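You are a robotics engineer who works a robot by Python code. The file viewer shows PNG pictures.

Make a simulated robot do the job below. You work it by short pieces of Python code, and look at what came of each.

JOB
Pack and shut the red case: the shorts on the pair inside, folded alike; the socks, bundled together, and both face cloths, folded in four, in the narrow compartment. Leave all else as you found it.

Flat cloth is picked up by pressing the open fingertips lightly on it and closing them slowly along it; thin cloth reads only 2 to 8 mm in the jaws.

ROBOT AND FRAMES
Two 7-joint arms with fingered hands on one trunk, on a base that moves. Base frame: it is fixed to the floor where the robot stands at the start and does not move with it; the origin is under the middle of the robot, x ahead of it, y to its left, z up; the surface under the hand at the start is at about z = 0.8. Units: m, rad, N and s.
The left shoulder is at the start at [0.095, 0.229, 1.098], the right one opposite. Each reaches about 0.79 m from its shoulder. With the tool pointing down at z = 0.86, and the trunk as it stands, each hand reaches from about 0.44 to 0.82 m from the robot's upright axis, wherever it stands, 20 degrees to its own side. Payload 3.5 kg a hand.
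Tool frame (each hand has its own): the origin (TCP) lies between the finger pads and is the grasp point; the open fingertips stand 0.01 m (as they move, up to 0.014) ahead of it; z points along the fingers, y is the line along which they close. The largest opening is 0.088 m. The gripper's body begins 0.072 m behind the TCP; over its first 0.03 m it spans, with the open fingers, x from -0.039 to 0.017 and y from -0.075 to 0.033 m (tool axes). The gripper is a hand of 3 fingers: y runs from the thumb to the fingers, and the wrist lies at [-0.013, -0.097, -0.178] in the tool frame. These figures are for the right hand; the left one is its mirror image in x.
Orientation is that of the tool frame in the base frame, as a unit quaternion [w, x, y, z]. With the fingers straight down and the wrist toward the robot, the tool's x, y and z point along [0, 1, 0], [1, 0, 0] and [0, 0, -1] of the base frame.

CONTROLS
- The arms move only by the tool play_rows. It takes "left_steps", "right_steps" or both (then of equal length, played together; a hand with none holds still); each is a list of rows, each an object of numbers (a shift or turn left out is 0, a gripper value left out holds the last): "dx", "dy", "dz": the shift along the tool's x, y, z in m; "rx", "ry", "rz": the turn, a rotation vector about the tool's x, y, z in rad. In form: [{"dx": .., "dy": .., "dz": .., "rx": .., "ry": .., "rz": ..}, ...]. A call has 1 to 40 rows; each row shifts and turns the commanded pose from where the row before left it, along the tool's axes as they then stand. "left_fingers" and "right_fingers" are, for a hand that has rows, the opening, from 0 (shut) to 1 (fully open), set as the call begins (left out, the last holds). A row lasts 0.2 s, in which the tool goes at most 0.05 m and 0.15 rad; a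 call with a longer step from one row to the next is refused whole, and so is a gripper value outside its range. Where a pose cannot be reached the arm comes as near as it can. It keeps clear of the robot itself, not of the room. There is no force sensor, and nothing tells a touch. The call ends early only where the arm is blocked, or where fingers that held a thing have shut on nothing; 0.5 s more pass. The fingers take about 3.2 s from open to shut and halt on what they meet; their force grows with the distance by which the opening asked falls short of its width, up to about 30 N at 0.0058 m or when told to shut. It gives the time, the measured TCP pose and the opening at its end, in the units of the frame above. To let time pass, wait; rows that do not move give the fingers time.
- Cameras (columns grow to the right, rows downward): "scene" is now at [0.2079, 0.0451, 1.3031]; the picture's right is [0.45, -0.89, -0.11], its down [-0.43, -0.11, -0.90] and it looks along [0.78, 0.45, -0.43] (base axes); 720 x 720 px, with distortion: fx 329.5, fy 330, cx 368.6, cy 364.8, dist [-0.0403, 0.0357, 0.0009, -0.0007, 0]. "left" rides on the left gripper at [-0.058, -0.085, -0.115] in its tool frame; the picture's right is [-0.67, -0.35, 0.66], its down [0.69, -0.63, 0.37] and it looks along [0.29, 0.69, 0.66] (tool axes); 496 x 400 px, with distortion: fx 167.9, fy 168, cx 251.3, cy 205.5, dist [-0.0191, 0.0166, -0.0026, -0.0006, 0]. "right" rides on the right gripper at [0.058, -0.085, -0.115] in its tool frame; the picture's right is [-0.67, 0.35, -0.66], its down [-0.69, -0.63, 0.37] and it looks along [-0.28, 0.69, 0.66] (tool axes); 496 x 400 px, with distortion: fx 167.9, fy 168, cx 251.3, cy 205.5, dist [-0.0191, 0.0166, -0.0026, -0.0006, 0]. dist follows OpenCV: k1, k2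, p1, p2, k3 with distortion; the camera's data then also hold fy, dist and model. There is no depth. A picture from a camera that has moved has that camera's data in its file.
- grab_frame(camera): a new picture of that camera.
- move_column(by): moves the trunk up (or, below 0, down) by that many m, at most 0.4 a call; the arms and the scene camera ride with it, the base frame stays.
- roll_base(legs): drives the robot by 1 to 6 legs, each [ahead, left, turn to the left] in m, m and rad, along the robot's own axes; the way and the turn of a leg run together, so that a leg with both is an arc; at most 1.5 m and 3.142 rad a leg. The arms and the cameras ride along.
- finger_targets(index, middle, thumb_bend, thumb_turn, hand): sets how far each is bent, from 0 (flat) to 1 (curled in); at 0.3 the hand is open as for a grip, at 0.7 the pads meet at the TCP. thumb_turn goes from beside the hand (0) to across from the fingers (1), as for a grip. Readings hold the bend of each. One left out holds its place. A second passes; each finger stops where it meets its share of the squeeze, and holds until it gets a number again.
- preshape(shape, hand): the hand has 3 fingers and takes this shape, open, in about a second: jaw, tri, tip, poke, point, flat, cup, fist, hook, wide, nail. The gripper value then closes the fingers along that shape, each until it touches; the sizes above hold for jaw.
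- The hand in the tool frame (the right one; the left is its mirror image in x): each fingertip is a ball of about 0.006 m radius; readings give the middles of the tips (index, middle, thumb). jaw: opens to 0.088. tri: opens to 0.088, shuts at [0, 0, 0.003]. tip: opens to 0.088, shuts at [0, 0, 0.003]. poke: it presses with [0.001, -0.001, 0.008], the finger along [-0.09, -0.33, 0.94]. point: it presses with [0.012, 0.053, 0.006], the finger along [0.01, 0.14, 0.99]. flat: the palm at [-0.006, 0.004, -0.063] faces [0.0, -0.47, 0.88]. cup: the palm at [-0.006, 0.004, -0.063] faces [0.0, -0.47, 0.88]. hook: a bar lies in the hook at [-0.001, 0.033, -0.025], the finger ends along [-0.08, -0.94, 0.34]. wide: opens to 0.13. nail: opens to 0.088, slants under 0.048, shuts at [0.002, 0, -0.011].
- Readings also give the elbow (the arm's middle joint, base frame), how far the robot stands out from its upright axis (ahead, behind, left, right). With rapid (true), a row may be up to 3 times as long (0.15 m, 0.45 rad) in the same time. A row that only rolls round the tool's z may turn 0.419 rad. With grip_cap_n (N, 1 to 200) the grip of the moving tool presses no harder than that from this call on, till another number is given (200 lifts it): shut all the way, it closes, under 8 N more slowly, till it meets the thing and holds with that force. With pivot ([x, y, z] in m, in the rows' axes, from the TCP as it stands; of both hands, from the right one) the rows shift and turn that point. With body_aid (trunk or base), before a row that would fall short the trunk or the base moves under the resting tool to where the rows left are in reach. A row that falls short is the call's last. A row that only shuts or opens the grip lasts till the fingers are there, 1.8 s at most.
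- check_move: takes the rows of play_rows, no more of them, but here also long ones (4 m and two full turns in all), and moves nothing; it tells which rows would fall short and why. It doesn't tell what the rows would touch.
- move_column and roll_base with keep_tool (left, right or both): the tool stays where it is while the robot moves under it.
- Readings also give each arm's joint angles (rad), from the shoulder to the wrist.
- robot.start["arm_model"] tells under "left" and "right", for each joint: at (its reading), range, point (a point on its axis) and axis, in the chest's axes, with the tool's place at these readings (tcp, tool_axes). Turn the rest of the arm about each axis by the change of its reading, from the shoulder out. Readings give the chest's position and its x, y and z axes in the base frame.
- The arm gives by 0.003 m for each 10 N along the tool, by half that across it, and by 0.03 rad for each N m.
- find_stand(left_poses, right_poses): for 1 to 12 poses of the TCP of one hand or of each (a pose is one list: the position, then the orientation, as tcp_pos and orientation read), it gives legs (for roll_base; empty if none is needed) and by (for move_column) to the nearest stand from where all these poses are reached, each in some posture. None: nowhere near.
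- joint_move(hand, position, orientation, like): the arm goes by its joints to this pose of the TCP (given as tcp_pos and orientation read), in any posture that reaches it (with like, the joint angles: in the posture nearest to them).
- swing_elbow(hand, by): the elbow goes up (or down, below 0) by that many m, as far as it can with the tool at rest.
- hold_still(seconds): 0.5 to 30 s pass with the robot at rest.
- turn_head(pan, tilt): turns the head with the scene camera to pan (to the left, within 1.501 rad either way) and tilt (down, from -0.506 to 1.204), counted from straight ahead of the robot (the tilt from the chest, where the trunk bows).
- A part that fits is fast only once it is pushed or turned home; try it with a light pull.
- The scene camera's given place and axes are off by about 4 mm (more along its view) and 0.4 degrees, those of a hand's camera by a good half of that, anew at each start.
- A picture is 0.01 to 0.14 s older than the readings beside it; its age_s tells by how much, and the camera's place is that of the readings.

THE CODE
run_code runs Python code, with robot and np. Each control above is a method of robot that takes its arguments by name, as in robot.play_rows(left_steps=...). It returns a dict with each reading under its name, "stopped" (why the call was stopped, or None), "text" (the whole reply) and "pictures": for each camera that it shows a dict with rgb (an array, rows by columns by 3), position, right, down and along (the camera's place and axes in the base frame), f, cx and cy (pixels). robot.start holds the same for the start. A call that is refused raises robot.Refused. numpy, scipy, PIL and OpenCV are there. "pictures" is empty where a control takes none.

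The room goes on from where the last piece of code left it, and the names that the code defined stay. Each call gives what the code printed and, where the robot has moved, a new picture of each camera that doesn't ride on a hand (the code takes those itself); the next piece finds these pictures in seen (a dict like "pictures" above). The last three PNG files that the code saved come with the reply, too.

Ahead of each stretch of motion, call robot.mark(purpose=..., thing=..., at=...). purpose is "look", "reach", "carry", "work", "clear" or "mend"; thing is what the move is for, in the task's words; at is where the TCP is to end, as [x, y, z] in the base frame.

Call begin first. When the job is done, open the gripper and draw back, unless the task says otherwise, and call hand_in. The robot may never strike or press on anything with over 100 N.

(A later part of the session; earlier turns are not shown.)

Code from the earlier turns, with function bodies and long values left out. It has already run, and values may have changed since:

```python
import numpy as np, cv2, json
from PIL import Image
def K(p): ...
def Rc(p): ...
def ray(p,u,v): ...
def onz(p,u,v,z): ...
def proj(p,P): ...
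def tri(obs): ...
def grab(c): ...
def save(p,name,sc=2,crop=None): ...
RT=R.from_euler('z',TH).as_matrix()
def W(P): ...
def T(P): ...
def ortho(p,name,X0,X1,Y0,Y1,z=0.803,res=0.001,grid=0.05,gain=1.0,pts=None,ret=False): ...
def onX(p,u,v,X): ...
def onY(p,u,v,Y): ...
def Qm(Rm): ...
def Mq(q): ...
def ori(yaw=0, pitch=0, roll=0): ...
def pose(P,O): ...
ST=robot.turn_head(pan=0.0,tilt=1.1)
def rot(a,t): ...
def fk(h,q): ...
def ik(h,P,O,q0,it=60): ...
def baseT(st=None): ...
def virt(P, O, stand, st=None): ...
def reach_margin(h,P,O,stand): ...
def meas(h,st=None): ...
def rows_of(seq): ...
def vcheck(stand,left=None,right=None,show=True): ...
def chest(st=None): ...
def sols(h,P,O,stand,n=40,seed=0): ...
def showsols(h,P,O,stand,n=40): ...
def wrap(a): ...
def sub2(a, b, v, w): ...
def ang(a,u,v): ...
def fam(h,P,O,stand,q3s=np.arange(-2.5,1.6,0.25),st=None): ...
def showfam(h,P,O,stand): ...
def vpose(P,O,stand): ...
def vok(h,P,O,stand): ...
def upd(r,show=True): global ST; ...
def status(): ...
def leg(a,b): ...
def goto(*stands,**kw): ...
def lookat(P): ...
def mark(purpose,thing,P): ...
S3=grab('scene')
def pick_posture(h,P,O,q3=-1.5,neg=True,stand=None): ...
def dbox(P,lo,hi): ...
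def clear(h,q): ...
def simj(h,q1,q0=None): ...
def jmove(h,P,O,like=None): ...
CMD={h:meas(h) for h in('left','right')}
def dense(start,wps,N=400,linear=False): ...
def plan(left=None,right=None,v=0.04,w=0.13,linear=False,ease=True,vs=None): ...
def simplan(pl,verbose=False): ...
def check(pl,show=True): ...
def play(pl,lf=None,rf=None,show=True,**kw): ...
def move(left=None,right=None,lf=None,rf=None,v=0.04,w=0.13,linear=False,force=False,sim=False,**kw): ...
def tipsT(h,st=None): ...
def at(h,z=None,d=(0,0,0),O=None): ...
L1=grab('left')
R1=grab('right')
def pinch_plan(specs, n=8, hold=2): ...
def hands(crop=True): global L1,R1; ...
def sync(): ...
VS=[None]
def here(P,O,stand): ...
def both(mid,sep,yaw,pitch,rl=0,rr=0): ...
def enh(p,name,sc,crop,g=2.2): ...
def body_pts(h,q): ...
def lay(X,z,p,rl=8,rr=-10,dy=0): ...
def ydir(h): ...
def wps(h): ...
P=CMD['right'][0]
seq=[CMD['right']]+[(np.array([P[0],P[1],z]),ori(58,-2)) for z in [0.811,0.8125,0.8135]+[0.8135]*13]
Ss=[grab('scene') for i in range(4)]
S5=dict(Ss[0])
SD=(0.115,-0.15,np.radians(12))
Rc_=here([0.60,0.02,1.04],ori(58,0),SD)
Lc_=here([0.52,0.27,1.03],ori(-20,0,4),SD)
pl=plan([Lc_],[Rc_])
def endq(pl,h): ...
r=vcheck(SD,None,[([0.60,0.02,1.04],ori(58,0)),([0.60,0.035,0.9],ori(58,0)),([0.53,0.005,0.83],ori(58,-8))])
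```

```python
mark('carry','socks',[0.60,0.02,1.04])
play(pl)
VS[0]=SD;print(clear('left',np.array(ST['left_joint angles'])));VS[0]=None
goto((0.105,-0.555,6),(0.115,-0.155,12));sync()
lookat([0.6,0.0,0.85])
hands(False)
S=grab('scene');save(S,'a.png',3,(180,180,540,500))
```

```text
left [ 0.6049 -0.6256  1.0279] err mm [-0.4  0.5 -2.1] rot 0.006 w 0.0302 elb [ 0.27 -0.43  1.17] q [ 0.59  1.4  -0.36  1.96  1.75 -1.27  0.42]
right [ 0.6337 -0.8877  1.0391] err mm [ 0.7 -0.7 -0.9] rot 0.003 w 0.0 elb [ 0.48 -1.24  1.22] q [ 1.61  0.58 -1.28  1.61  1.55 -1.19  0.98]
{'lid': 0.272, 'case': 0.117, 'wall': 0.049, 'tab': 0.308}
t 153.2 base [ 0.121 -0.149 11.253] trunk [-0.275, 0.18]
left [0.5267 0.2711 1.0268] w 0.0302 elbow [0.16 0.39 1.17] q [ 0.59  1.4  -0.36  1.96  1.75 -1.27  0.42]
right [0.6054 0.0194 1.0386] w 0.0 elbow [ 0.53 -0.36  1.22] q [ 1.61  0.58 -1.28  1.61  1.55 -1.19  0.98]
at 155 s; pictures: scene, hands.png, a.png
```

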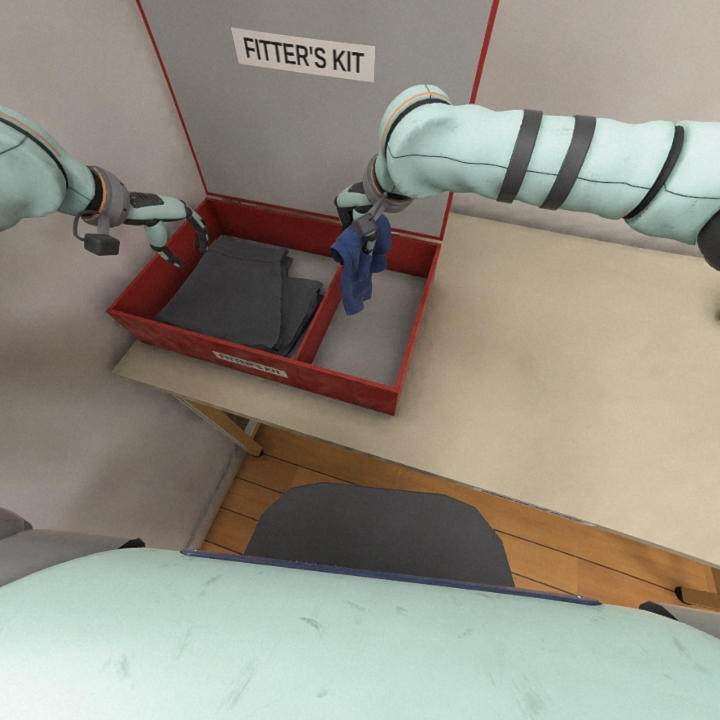

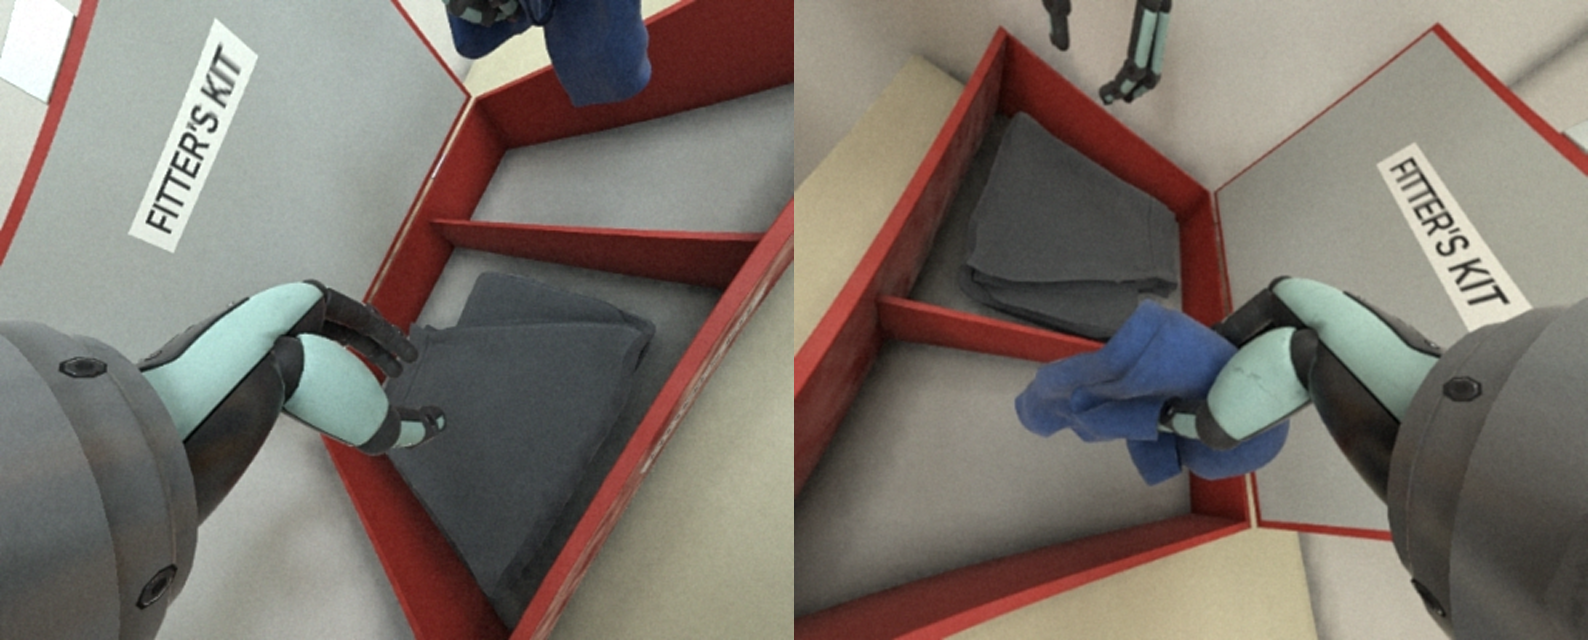

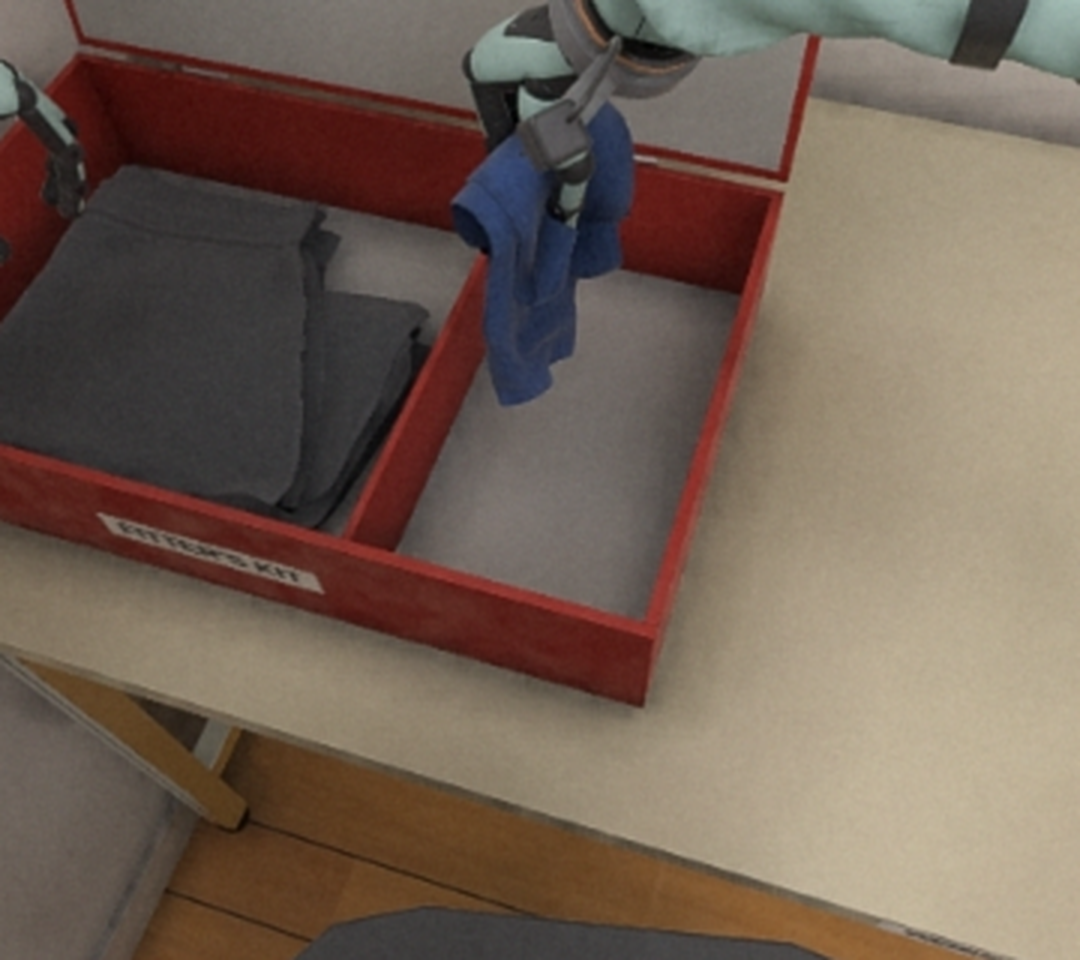

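```python
X,e=tri([(S,350,314),(R1,140,252),(L1,362,64)]);tip=T(X);print(tip,e,tip-CMD['right'][0])
mark('carry','socks',[0.535,0.0,0.832])
Pf=np.array([0.538,0.002,0.832]);yd=np.array([np.cos(np.radians(58)),np.sin(np.radians(58)),0])
d=tip-CMD['right'][0];P1=Pf+yd*0.04+[0.015,0,0];P1[2]=0.812-d[2]
print(P1)
Rw=[(P1+[0,0,0.03],ori(58,0)),(P1,ori(58,0)),((P1+Pf)/2+[0,0,0.005]-yd*0.012,ori(58,-4)),(Pf,ori(58,-8))]
move(None,Rw,v=0.025,sim=True)
hands(False)
S=grab('scene');save(S,'a.png',4,(260,220,500,440))
```

```text
[0.554  0.0198 0.9496] [0.0095, 0.0124, 0.0212] [-0.0514  0.0005 -0.089 ]
[0.5742 0.0359 0.901 ]
right rows 11 clear {'lid': 0.184, 'case': 0.022, 'wall': 0.422, 'tab': 0.118} err 0.0001 q [ 1.29  0.4  -1.5   1.56  1.16 -1.07  1.1 ]
right [0.5373 0.0008 0.8321] err mm [-0.7 -1.2  0.1] rot 0.009 w 0.0 elb [ 0.5  -0.35  1.1 ] q [ 1.27  0.42 -1.48  1.58  1.14 -1.09  1.11]
at 158 s; pictures: scene, hands.png, a.png
```

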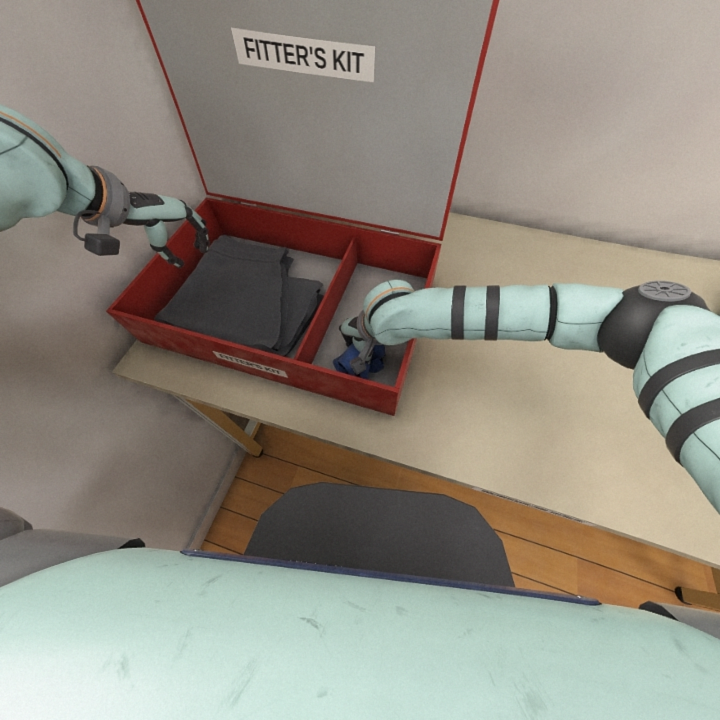

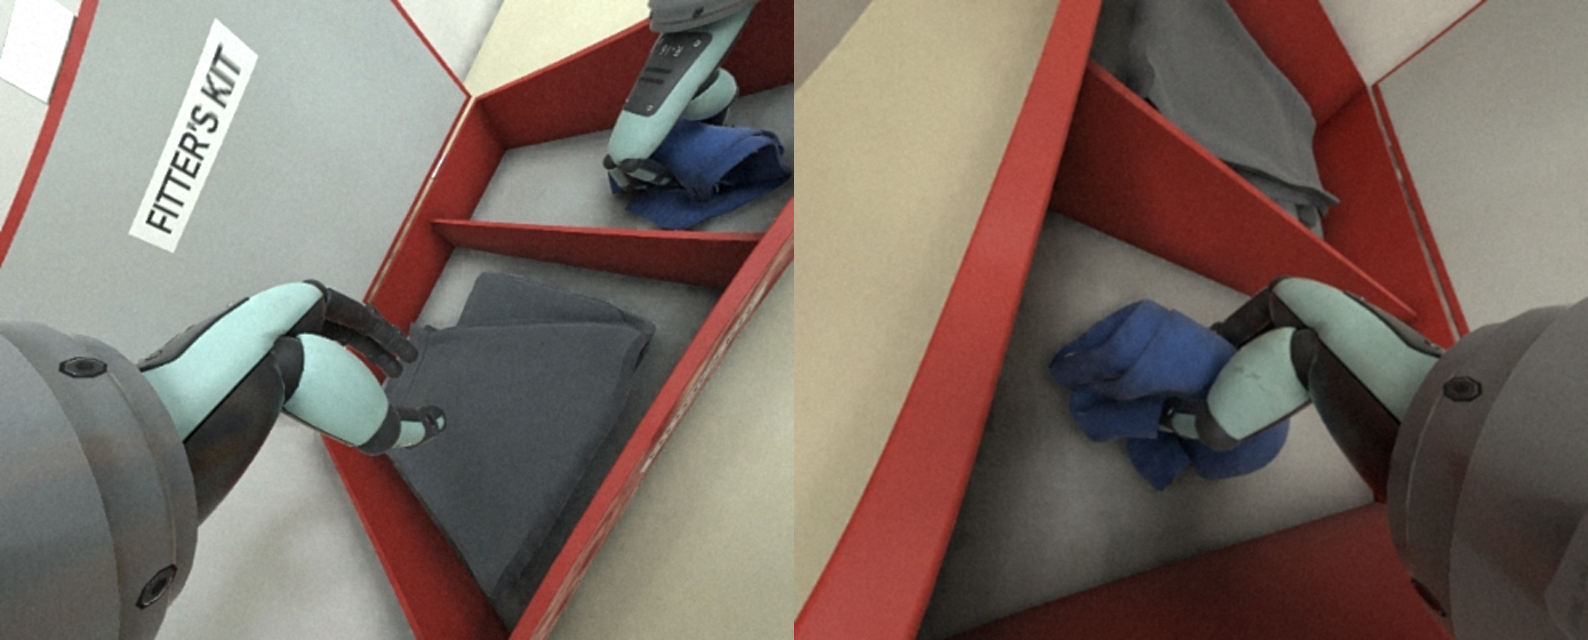

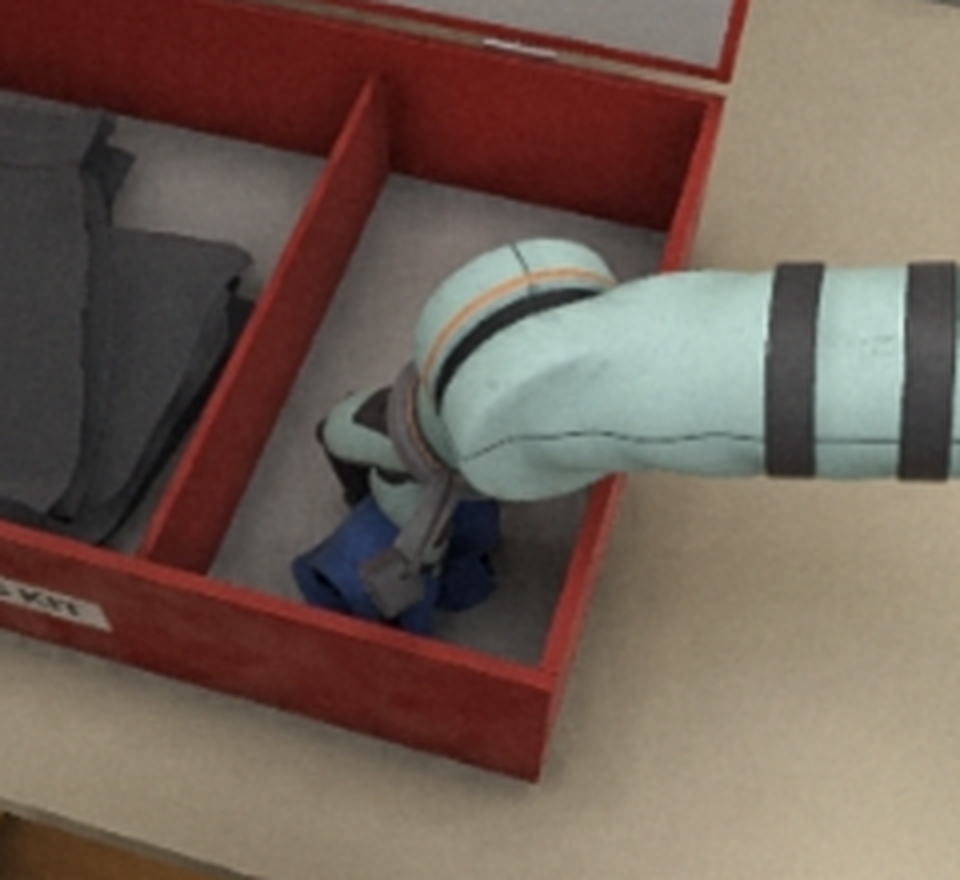

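```python
mark('clear','socks',[0.56,-0.2,1.02])
pl=pinch_plan({'right':at('right',0.829,yd*0.012+[-0.004,0,0])},n=10,hold=3)
upd(robot.play_rows(right_steps=rows_of(pl['right']),right_fingers=0.56),False);CMD['right']=pl['right'][-1];print(ST['right_gripper_width'])
move(None,[at('right',0.90),([0.55,-0.02,0.98],ori(55,0)),([0.58,-0.2,1.02],ori(45,0))],v=0.035,sim=True)
hands(False)
S=grab('scene');enh(S,'a.png',7,(290,290,430,420),1.8)
ortho(S,'o1.png',0.42,0.82,-0.12,0.15,z=0.83,res=0.0005,gain=1.8)
```

```text
0.0707
right rows 11 clear {'lid': 0.208, 'case': 0.029, 'wall': 0.432, 'tab': 0.136} err 0.0002 q [ 1.36  1.26 -1.25  2.23  1.42 -1.14  1.15]
right [ 0.5802 -0.2024  1.0194] err mm [ 0.2 -2.4 -0.6] rot 0.008 w 0.0707 elb [ 0.46 -0.56  1.23] q [ 1.37  1.28 -1.25  2.24  1.42 -1.12  1.15]
at 163 s; pictures: scene, hands.png, a.png, o1.png
```

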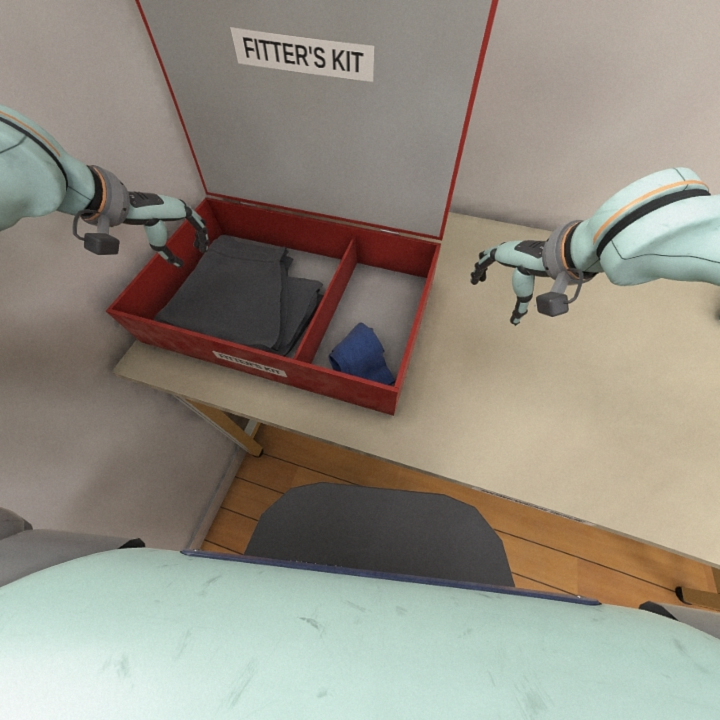

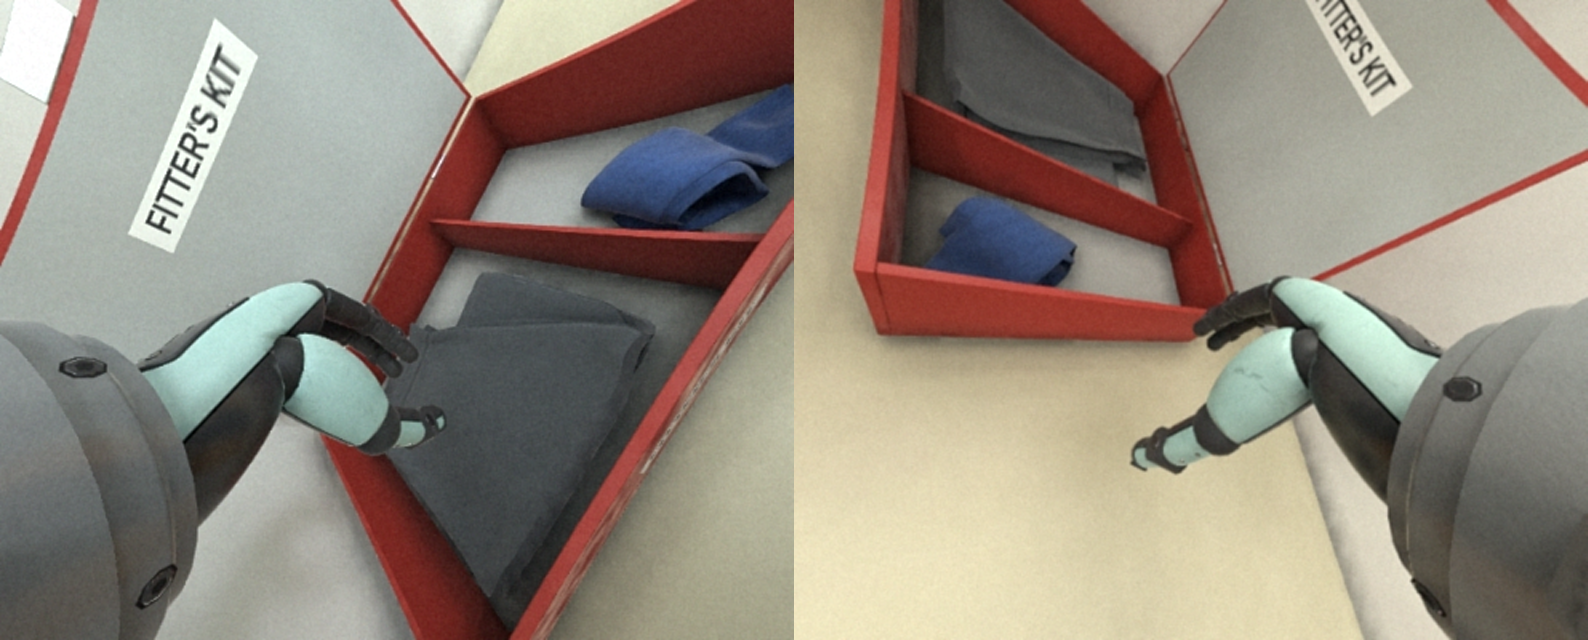

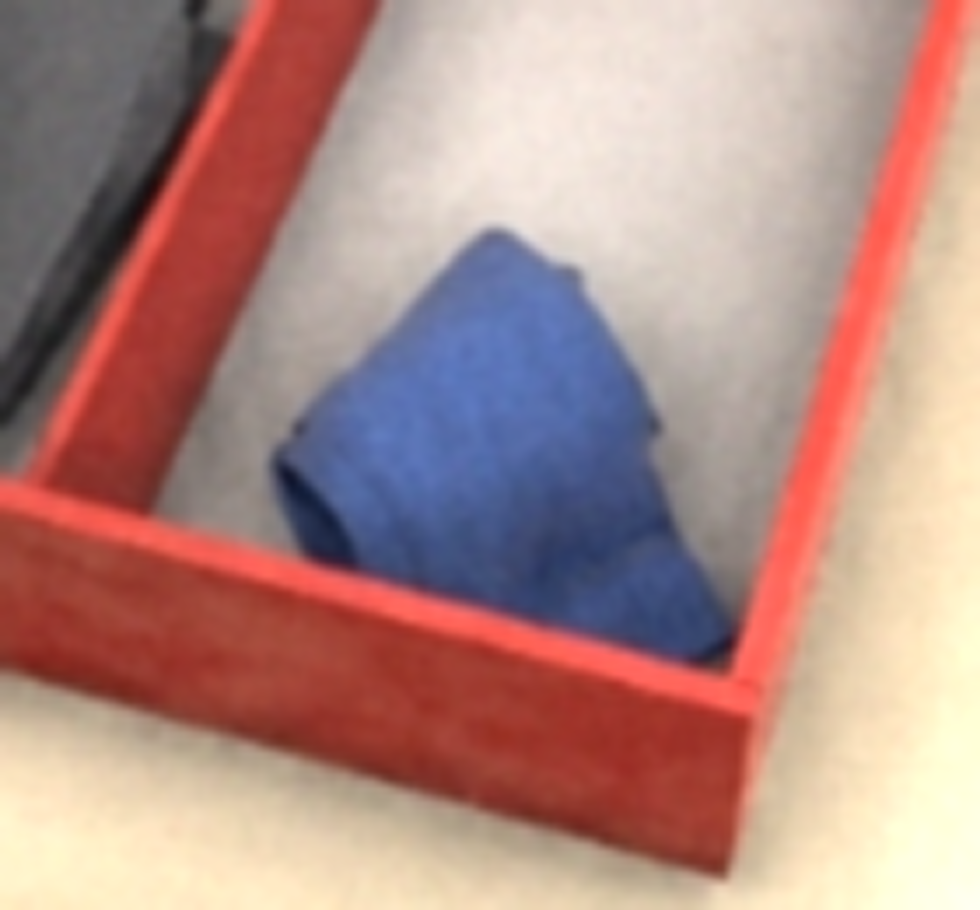

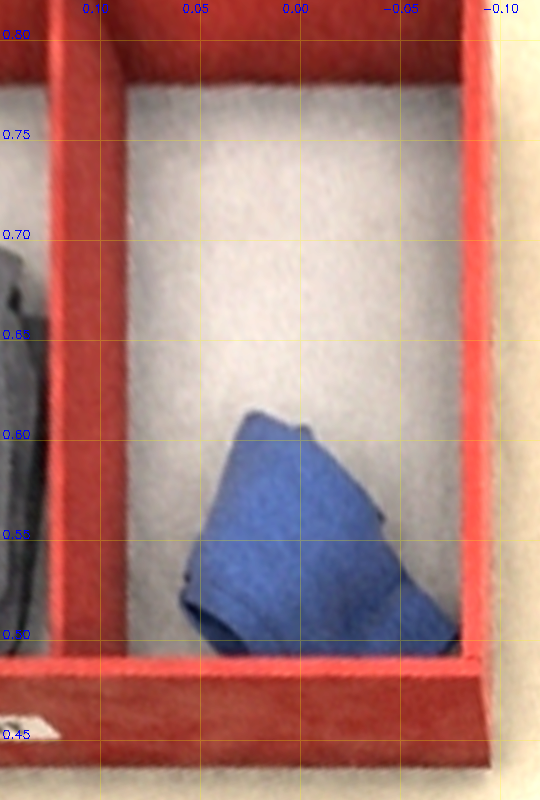

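```python
def playv(pl,h,val):
    upd(robot.play_rows(**{h+'_steps':rows_of(pl[h]),h+'_fingers':float(val)}),False);CMD[h]=pl[h][-1]
    p,o=meas(h);print(h,p.round(4),'err',((p-CMD[h][0])*1000).round(1),'w',ST[h+'_gripper_width'])
mark('mend','socks',[0.546,0.006,0.82])
O=ori(62,-3)
pl=plan(None,[([0.55,-0.02,0.97],ori(58,-2)),([0.547,0.006,0.90],O),([0.547,0.007,0.862],O)]);simplan(pl);check(pl)
playv(pl,'right',0.77)
print(tipsT('right'),ST['right_fingertips'])
hands(False)
ortho(R1,'o2.png',0.42,0.68,-0.12,0.12,z=0.82,res=0.0004,gain=1.5,pts=tipsT('right'))
```

```text
right rows 9 clear {'lid': 0.208, 'case': 0.035, 'wall': 0.438, 'tab': 0.143} err 0.0002 q [ 1.29  0.46 -1.43  1.62  1.14 -1.03  1.01]
['every row is in reach']
right [0.5476 0.0058 0.8619] err [ 0.6 -1.2 -0.1] w 0.0988
[[ 0.5693  0.0568  0.8609]
 [ 0.5829  0.0505  0.8585]
 [ 0.5216 -0.0446  0.8664]] [[0.0048, 0.0552, -0.0019], [-0.0102, 0.0561, 0.0004], [-0.0007, -0.0569, -0.0015]]
at 165 s; pictures: scene, hands.png, o2.png
```

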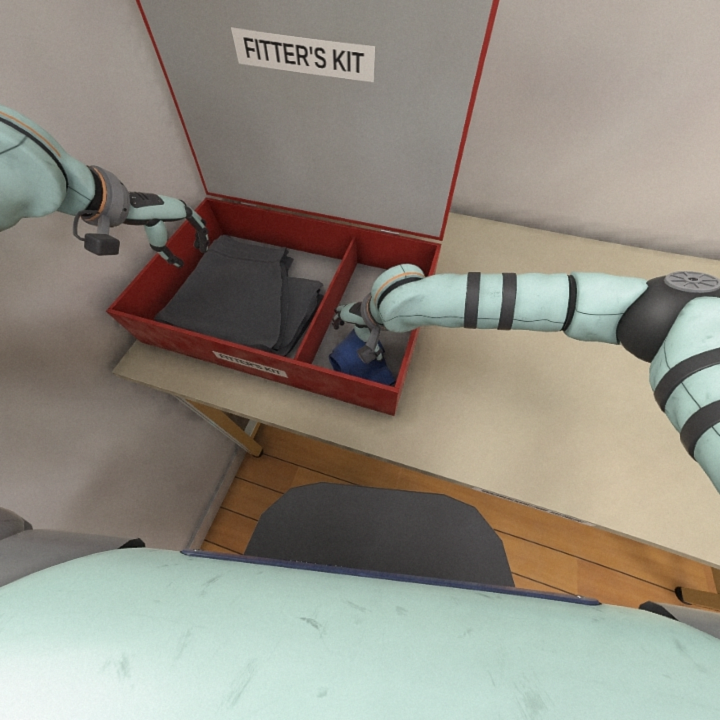

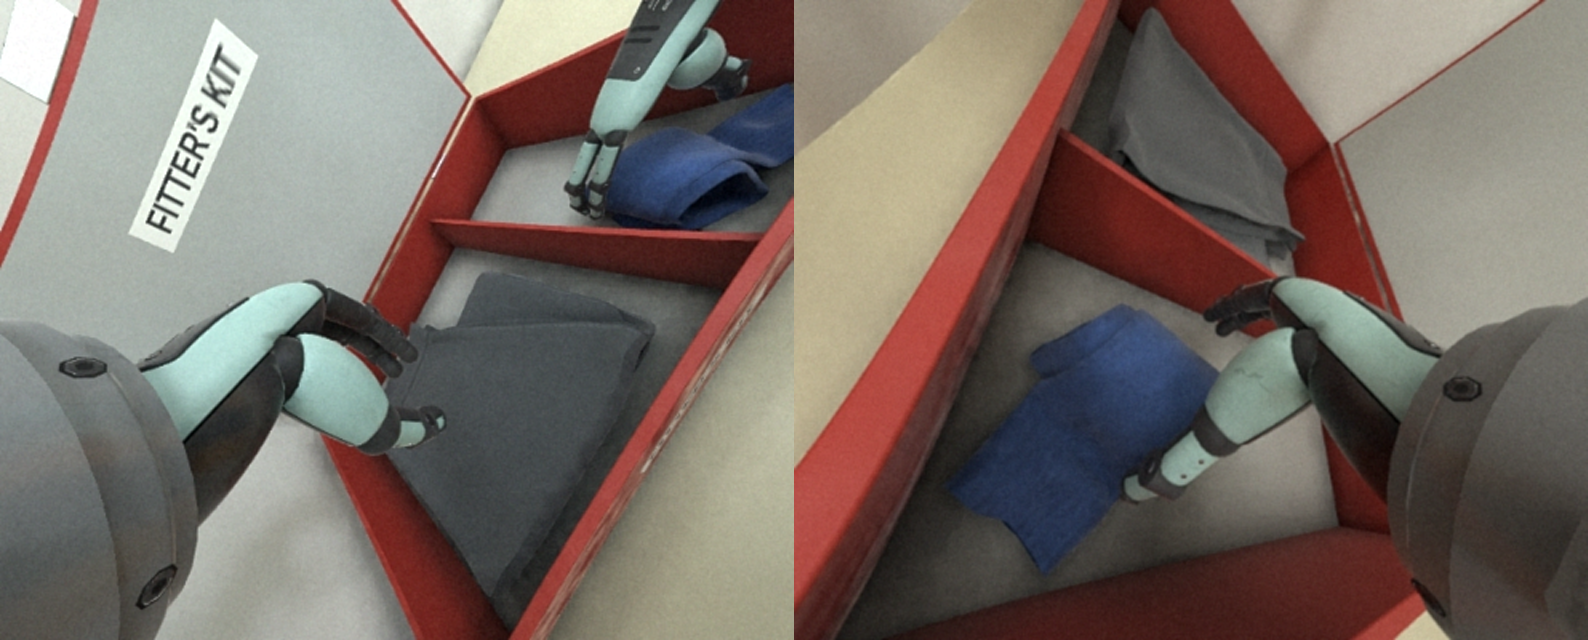

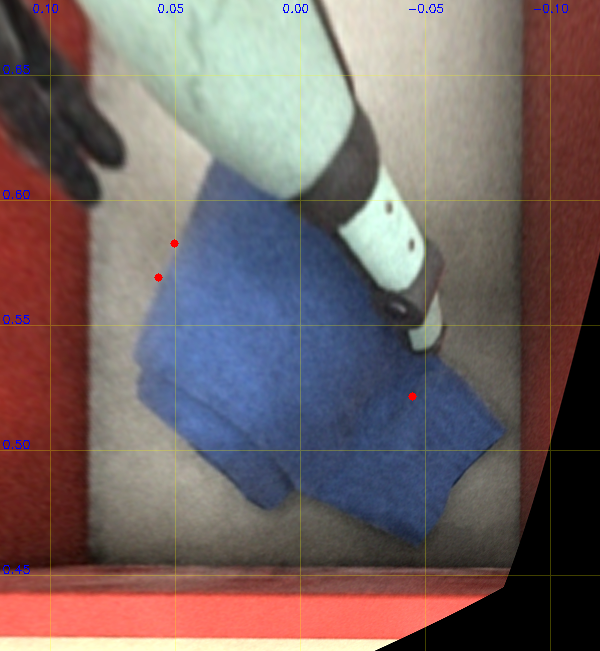

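```python
O=ori(57,-2)
pl=plan(None,[([0.543,0.014,0.845],O),([0.543,0.014,0.8205],O)],v=0.015);playv(pl,'right',0.71)
print(tipsT('right'))
P=CMD['right'][0];seq=[CMD['right']]+[(np.array([P[0],P[1],z]),O) for z in [0.8215,0.8225]+[0.8225]*12]
playv({'right':seq},'right',0.0)
yd=ydir('right')
move(None,[([0.555,0.02,0.87],O),([0.568,0.033,0.90],O)],v=0.025)
hands(False)
```

```text
right [0.543  0.0128 0.8208] err [ 0.  -1.2  0.3] w 0.0938
[[ 0.5666  0.0592  0.8177]
 [ 0.5802  0.0522  0.8181]
 [ 0.5147 -0.0303  0.8224]]
right [0.5435 0.0129 0.8228] err [ 0.5 -1.1  0.3] w 0.011
right [0.5685 0.032  0.9003] err mm [ 0.5 -1.   0.3] rot 0.005 w 0.0 elb [ 0.51 -0.34  1.13] q [ 1.37  0.42 -1.39  1.57  1.19 -1.1   1.1 ]
at 172 s; pictures: scene, hands.png
```

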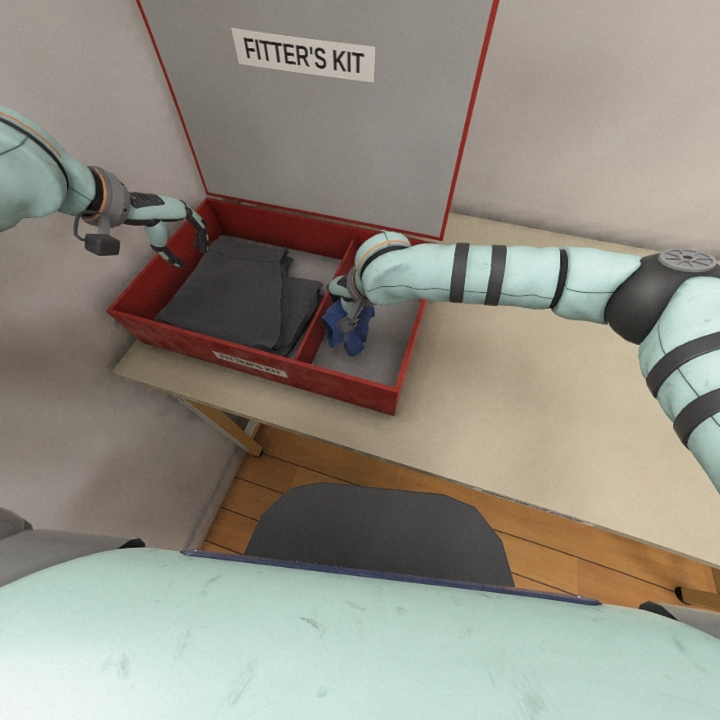

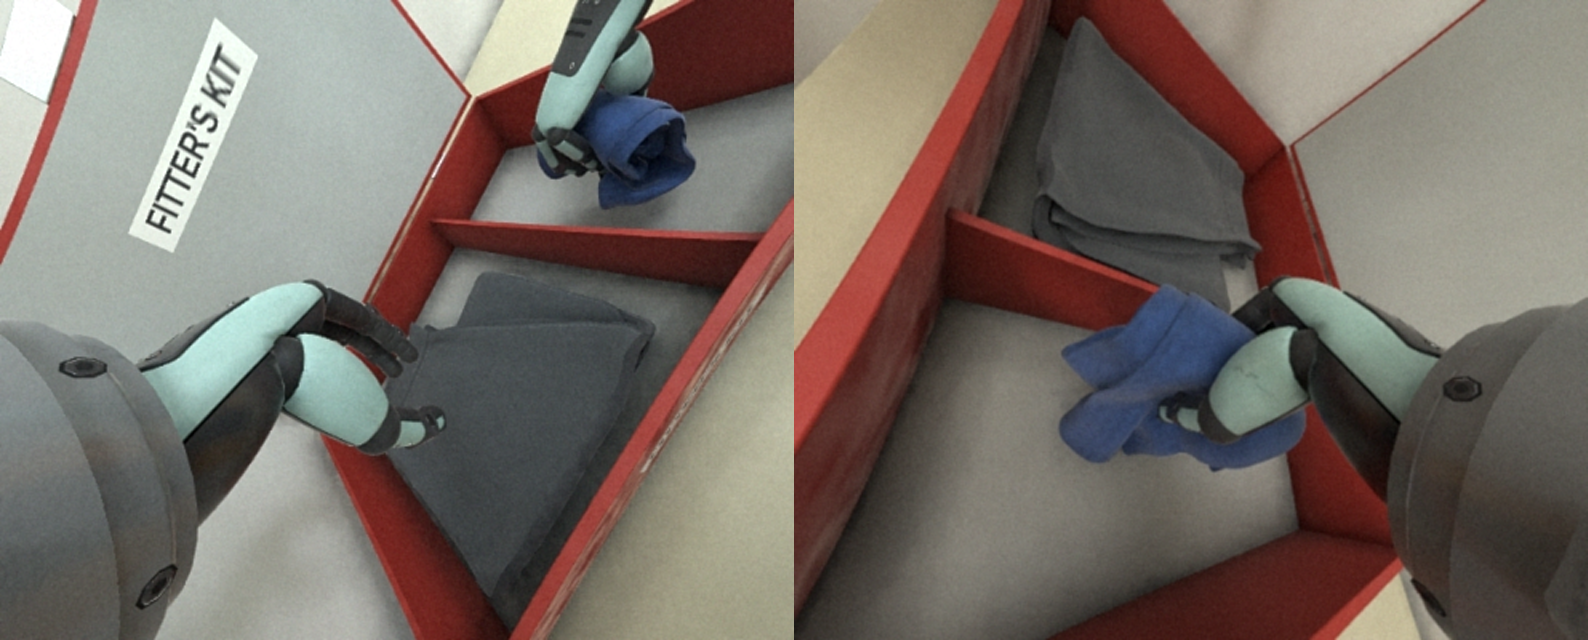

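```python
move(None,[([0.568,0.033,0.866],O),([0.553,0.012,0.846],ori(57,-7)),([0.534,-0.012,0.833],ori(57,-14))],v=0.018,sim=True)
hands(False);Image.open('hands.png').save('h0.png')
mark('clear','socks',[0.58,-0.2,1.02])
playv(pinch_plan({'right':at('right',0.831,yd*0.024,ori(57,-7))},n=9,hold=3),'right',0.5)
move(None,[at('right',0.90),([0.55,-0.02,0.98],ori(55,0)),([0.58,-0.2,1.02],ori(45,0))],v=0.035,sim=True)
hands(False)
S=grab('scene');enh(S,'a.png',7,(290,290,430,420),1.8)
```

```text
right rows 7 clear {'lid': 0.188, 'case': 0.026, 'wall': 0.429, 'tab': 0.124} err 0.0001 q [ 1.31  0.4  -1.49  1.54  1.3  -1.17  1.08]
right [ 0.5341 -0.0133  0.8329] err mm [ 0.1 -1.3 -0.1] rot 0.007 w 0.0 elb [ 0.51 -0.34  1.11] q [ 1.3   0.41 -1.48  1.56  1.3  -1.18  1.09]
right [0.5471 0.0065 0.8306] err [ 0.  -1.7 -0.4] w 0.0446
right rows 11 clear {'lid': 0.203, 'case': 0.039, 'wall': 0.442, 'tab': 0.137} err 0.0002 q [ 1.34  1.26 -1.22  2.22  1.43 -1.15  1.15]
right [ 0.58   -0.2024  1.0194] err mm [ 0.  -2.4 -0.6] rot 0.004 w 0.0623 elb [ 0.46 -0.56  1.23] q [ 1.35  1.28 -1.23  2.24  1.42 -1.14  1.15]
at 180 s; pictures: scene, h0.png, hands.png, a.png
```

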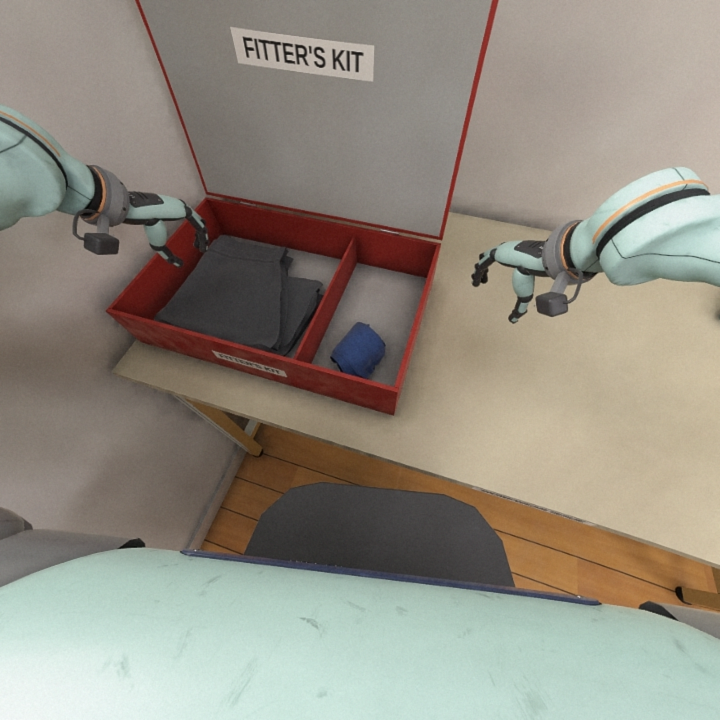

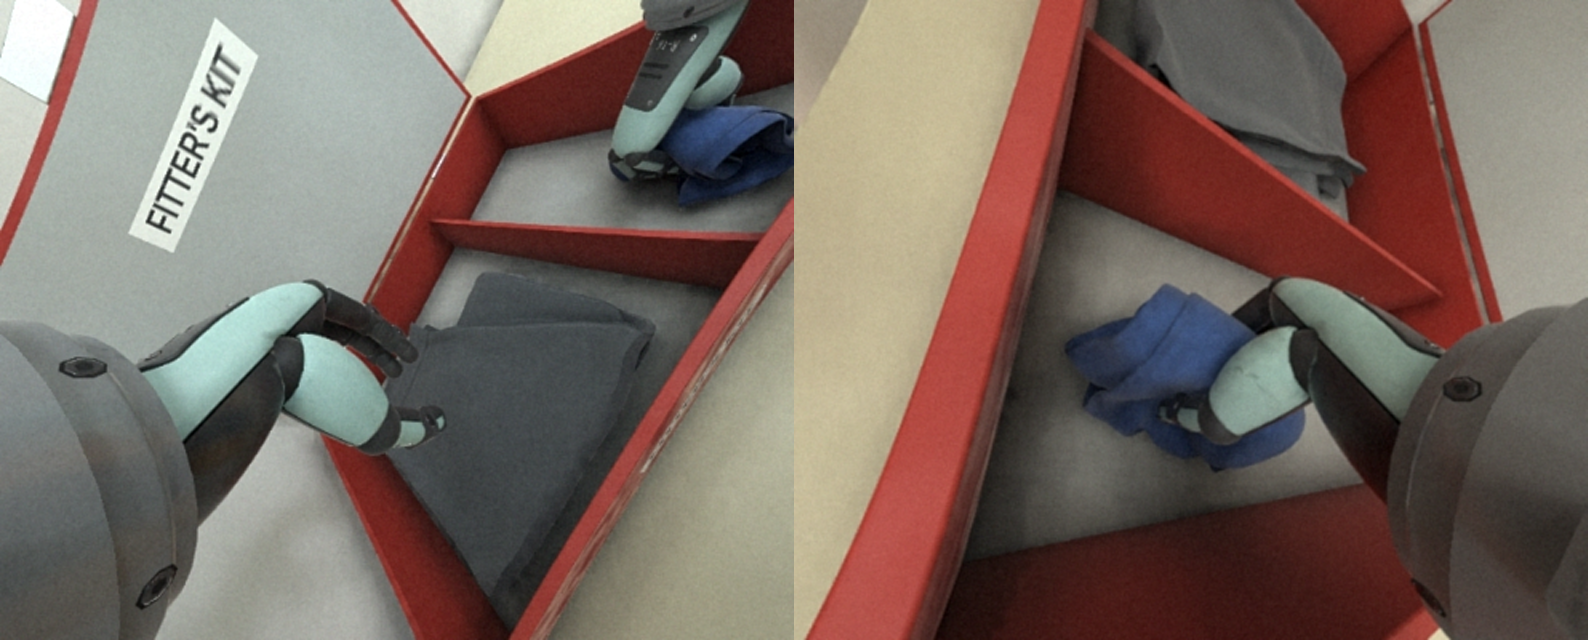

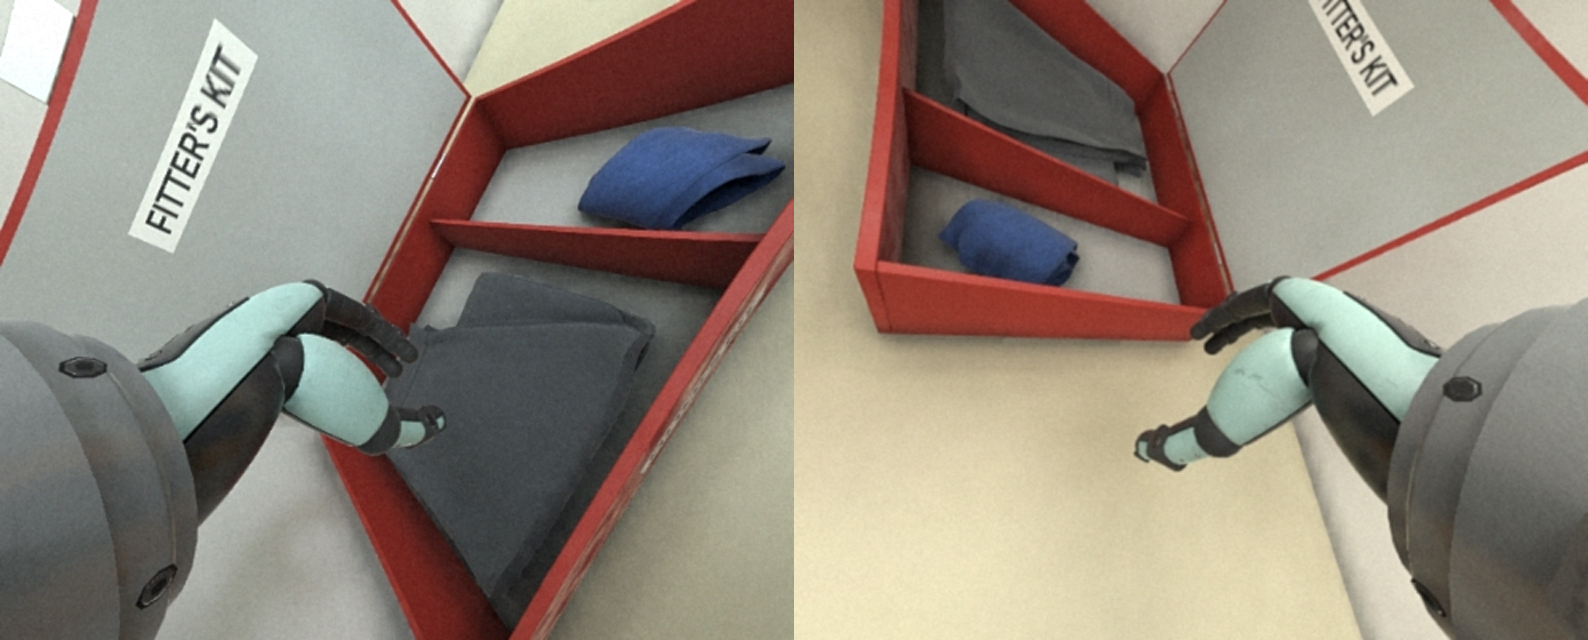

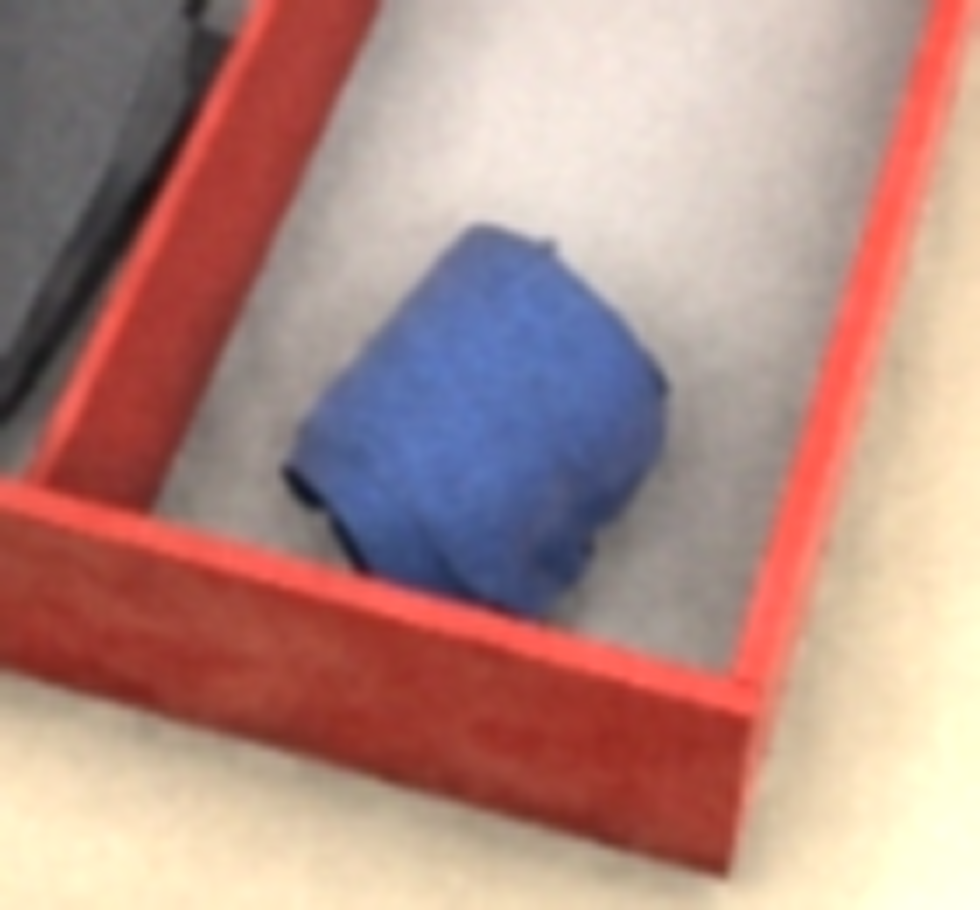

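```python
mark('reach','teal face cloth',[0.865,-0.89,0.82])
goto((0.11,-0.48,6),(0.122,-0.80,0))
upd(robot.move_column(by=-0.10),False)
upd(robot.preshape(shape='jaw',hand='right'));sync()
lookat([0.78,-0.85,0.8])
S=grab('scene');S6=S;save(S,'a.png',6,(270,250,530,350))
ortho(S,'o1.png',0.75,1.1,-1.2,-0.65,z=0.81,res=0.0005)
```

```text
t 184.8 base [ 0.124 -0.807  0.252] trunk [-0.274, 0.18]
left [ 0.6032 -0.4739  1.0279] w 0.0302 elbow [ 0.27 -0.28  1.17] q [ 0.59  1.4  -0.36  1.96  1.76 -1.27  0.42]
right [ 0.566  -0.9466  1.0191] w 0.0623 elbow [ 0.38 -1.27  1.23] q [ 1.35  1.28 -1.23  2.24  1.42 -1.14  1.15]
t 187.6 base [ 0.124 -0.807  0.252] trunk [-0.174, 0.28]
left [ 0.6029 -0.4733  0.9281] w 0.0302 elbow [ 0.27 -0.27  1.13] q [ 0.62  1.7  -0.4   2.1   1.8  -1.    0.4 ]
right [ 0.5662 -0.9457  0.9194] w 0.0808 elbow [ 0.4  -1.28  1.11] q [ 1.32  1.33 -1.03  2.38  1.46 -1.29  1.24]
at 189 s; pictures: scene, a.png, o1.png
```

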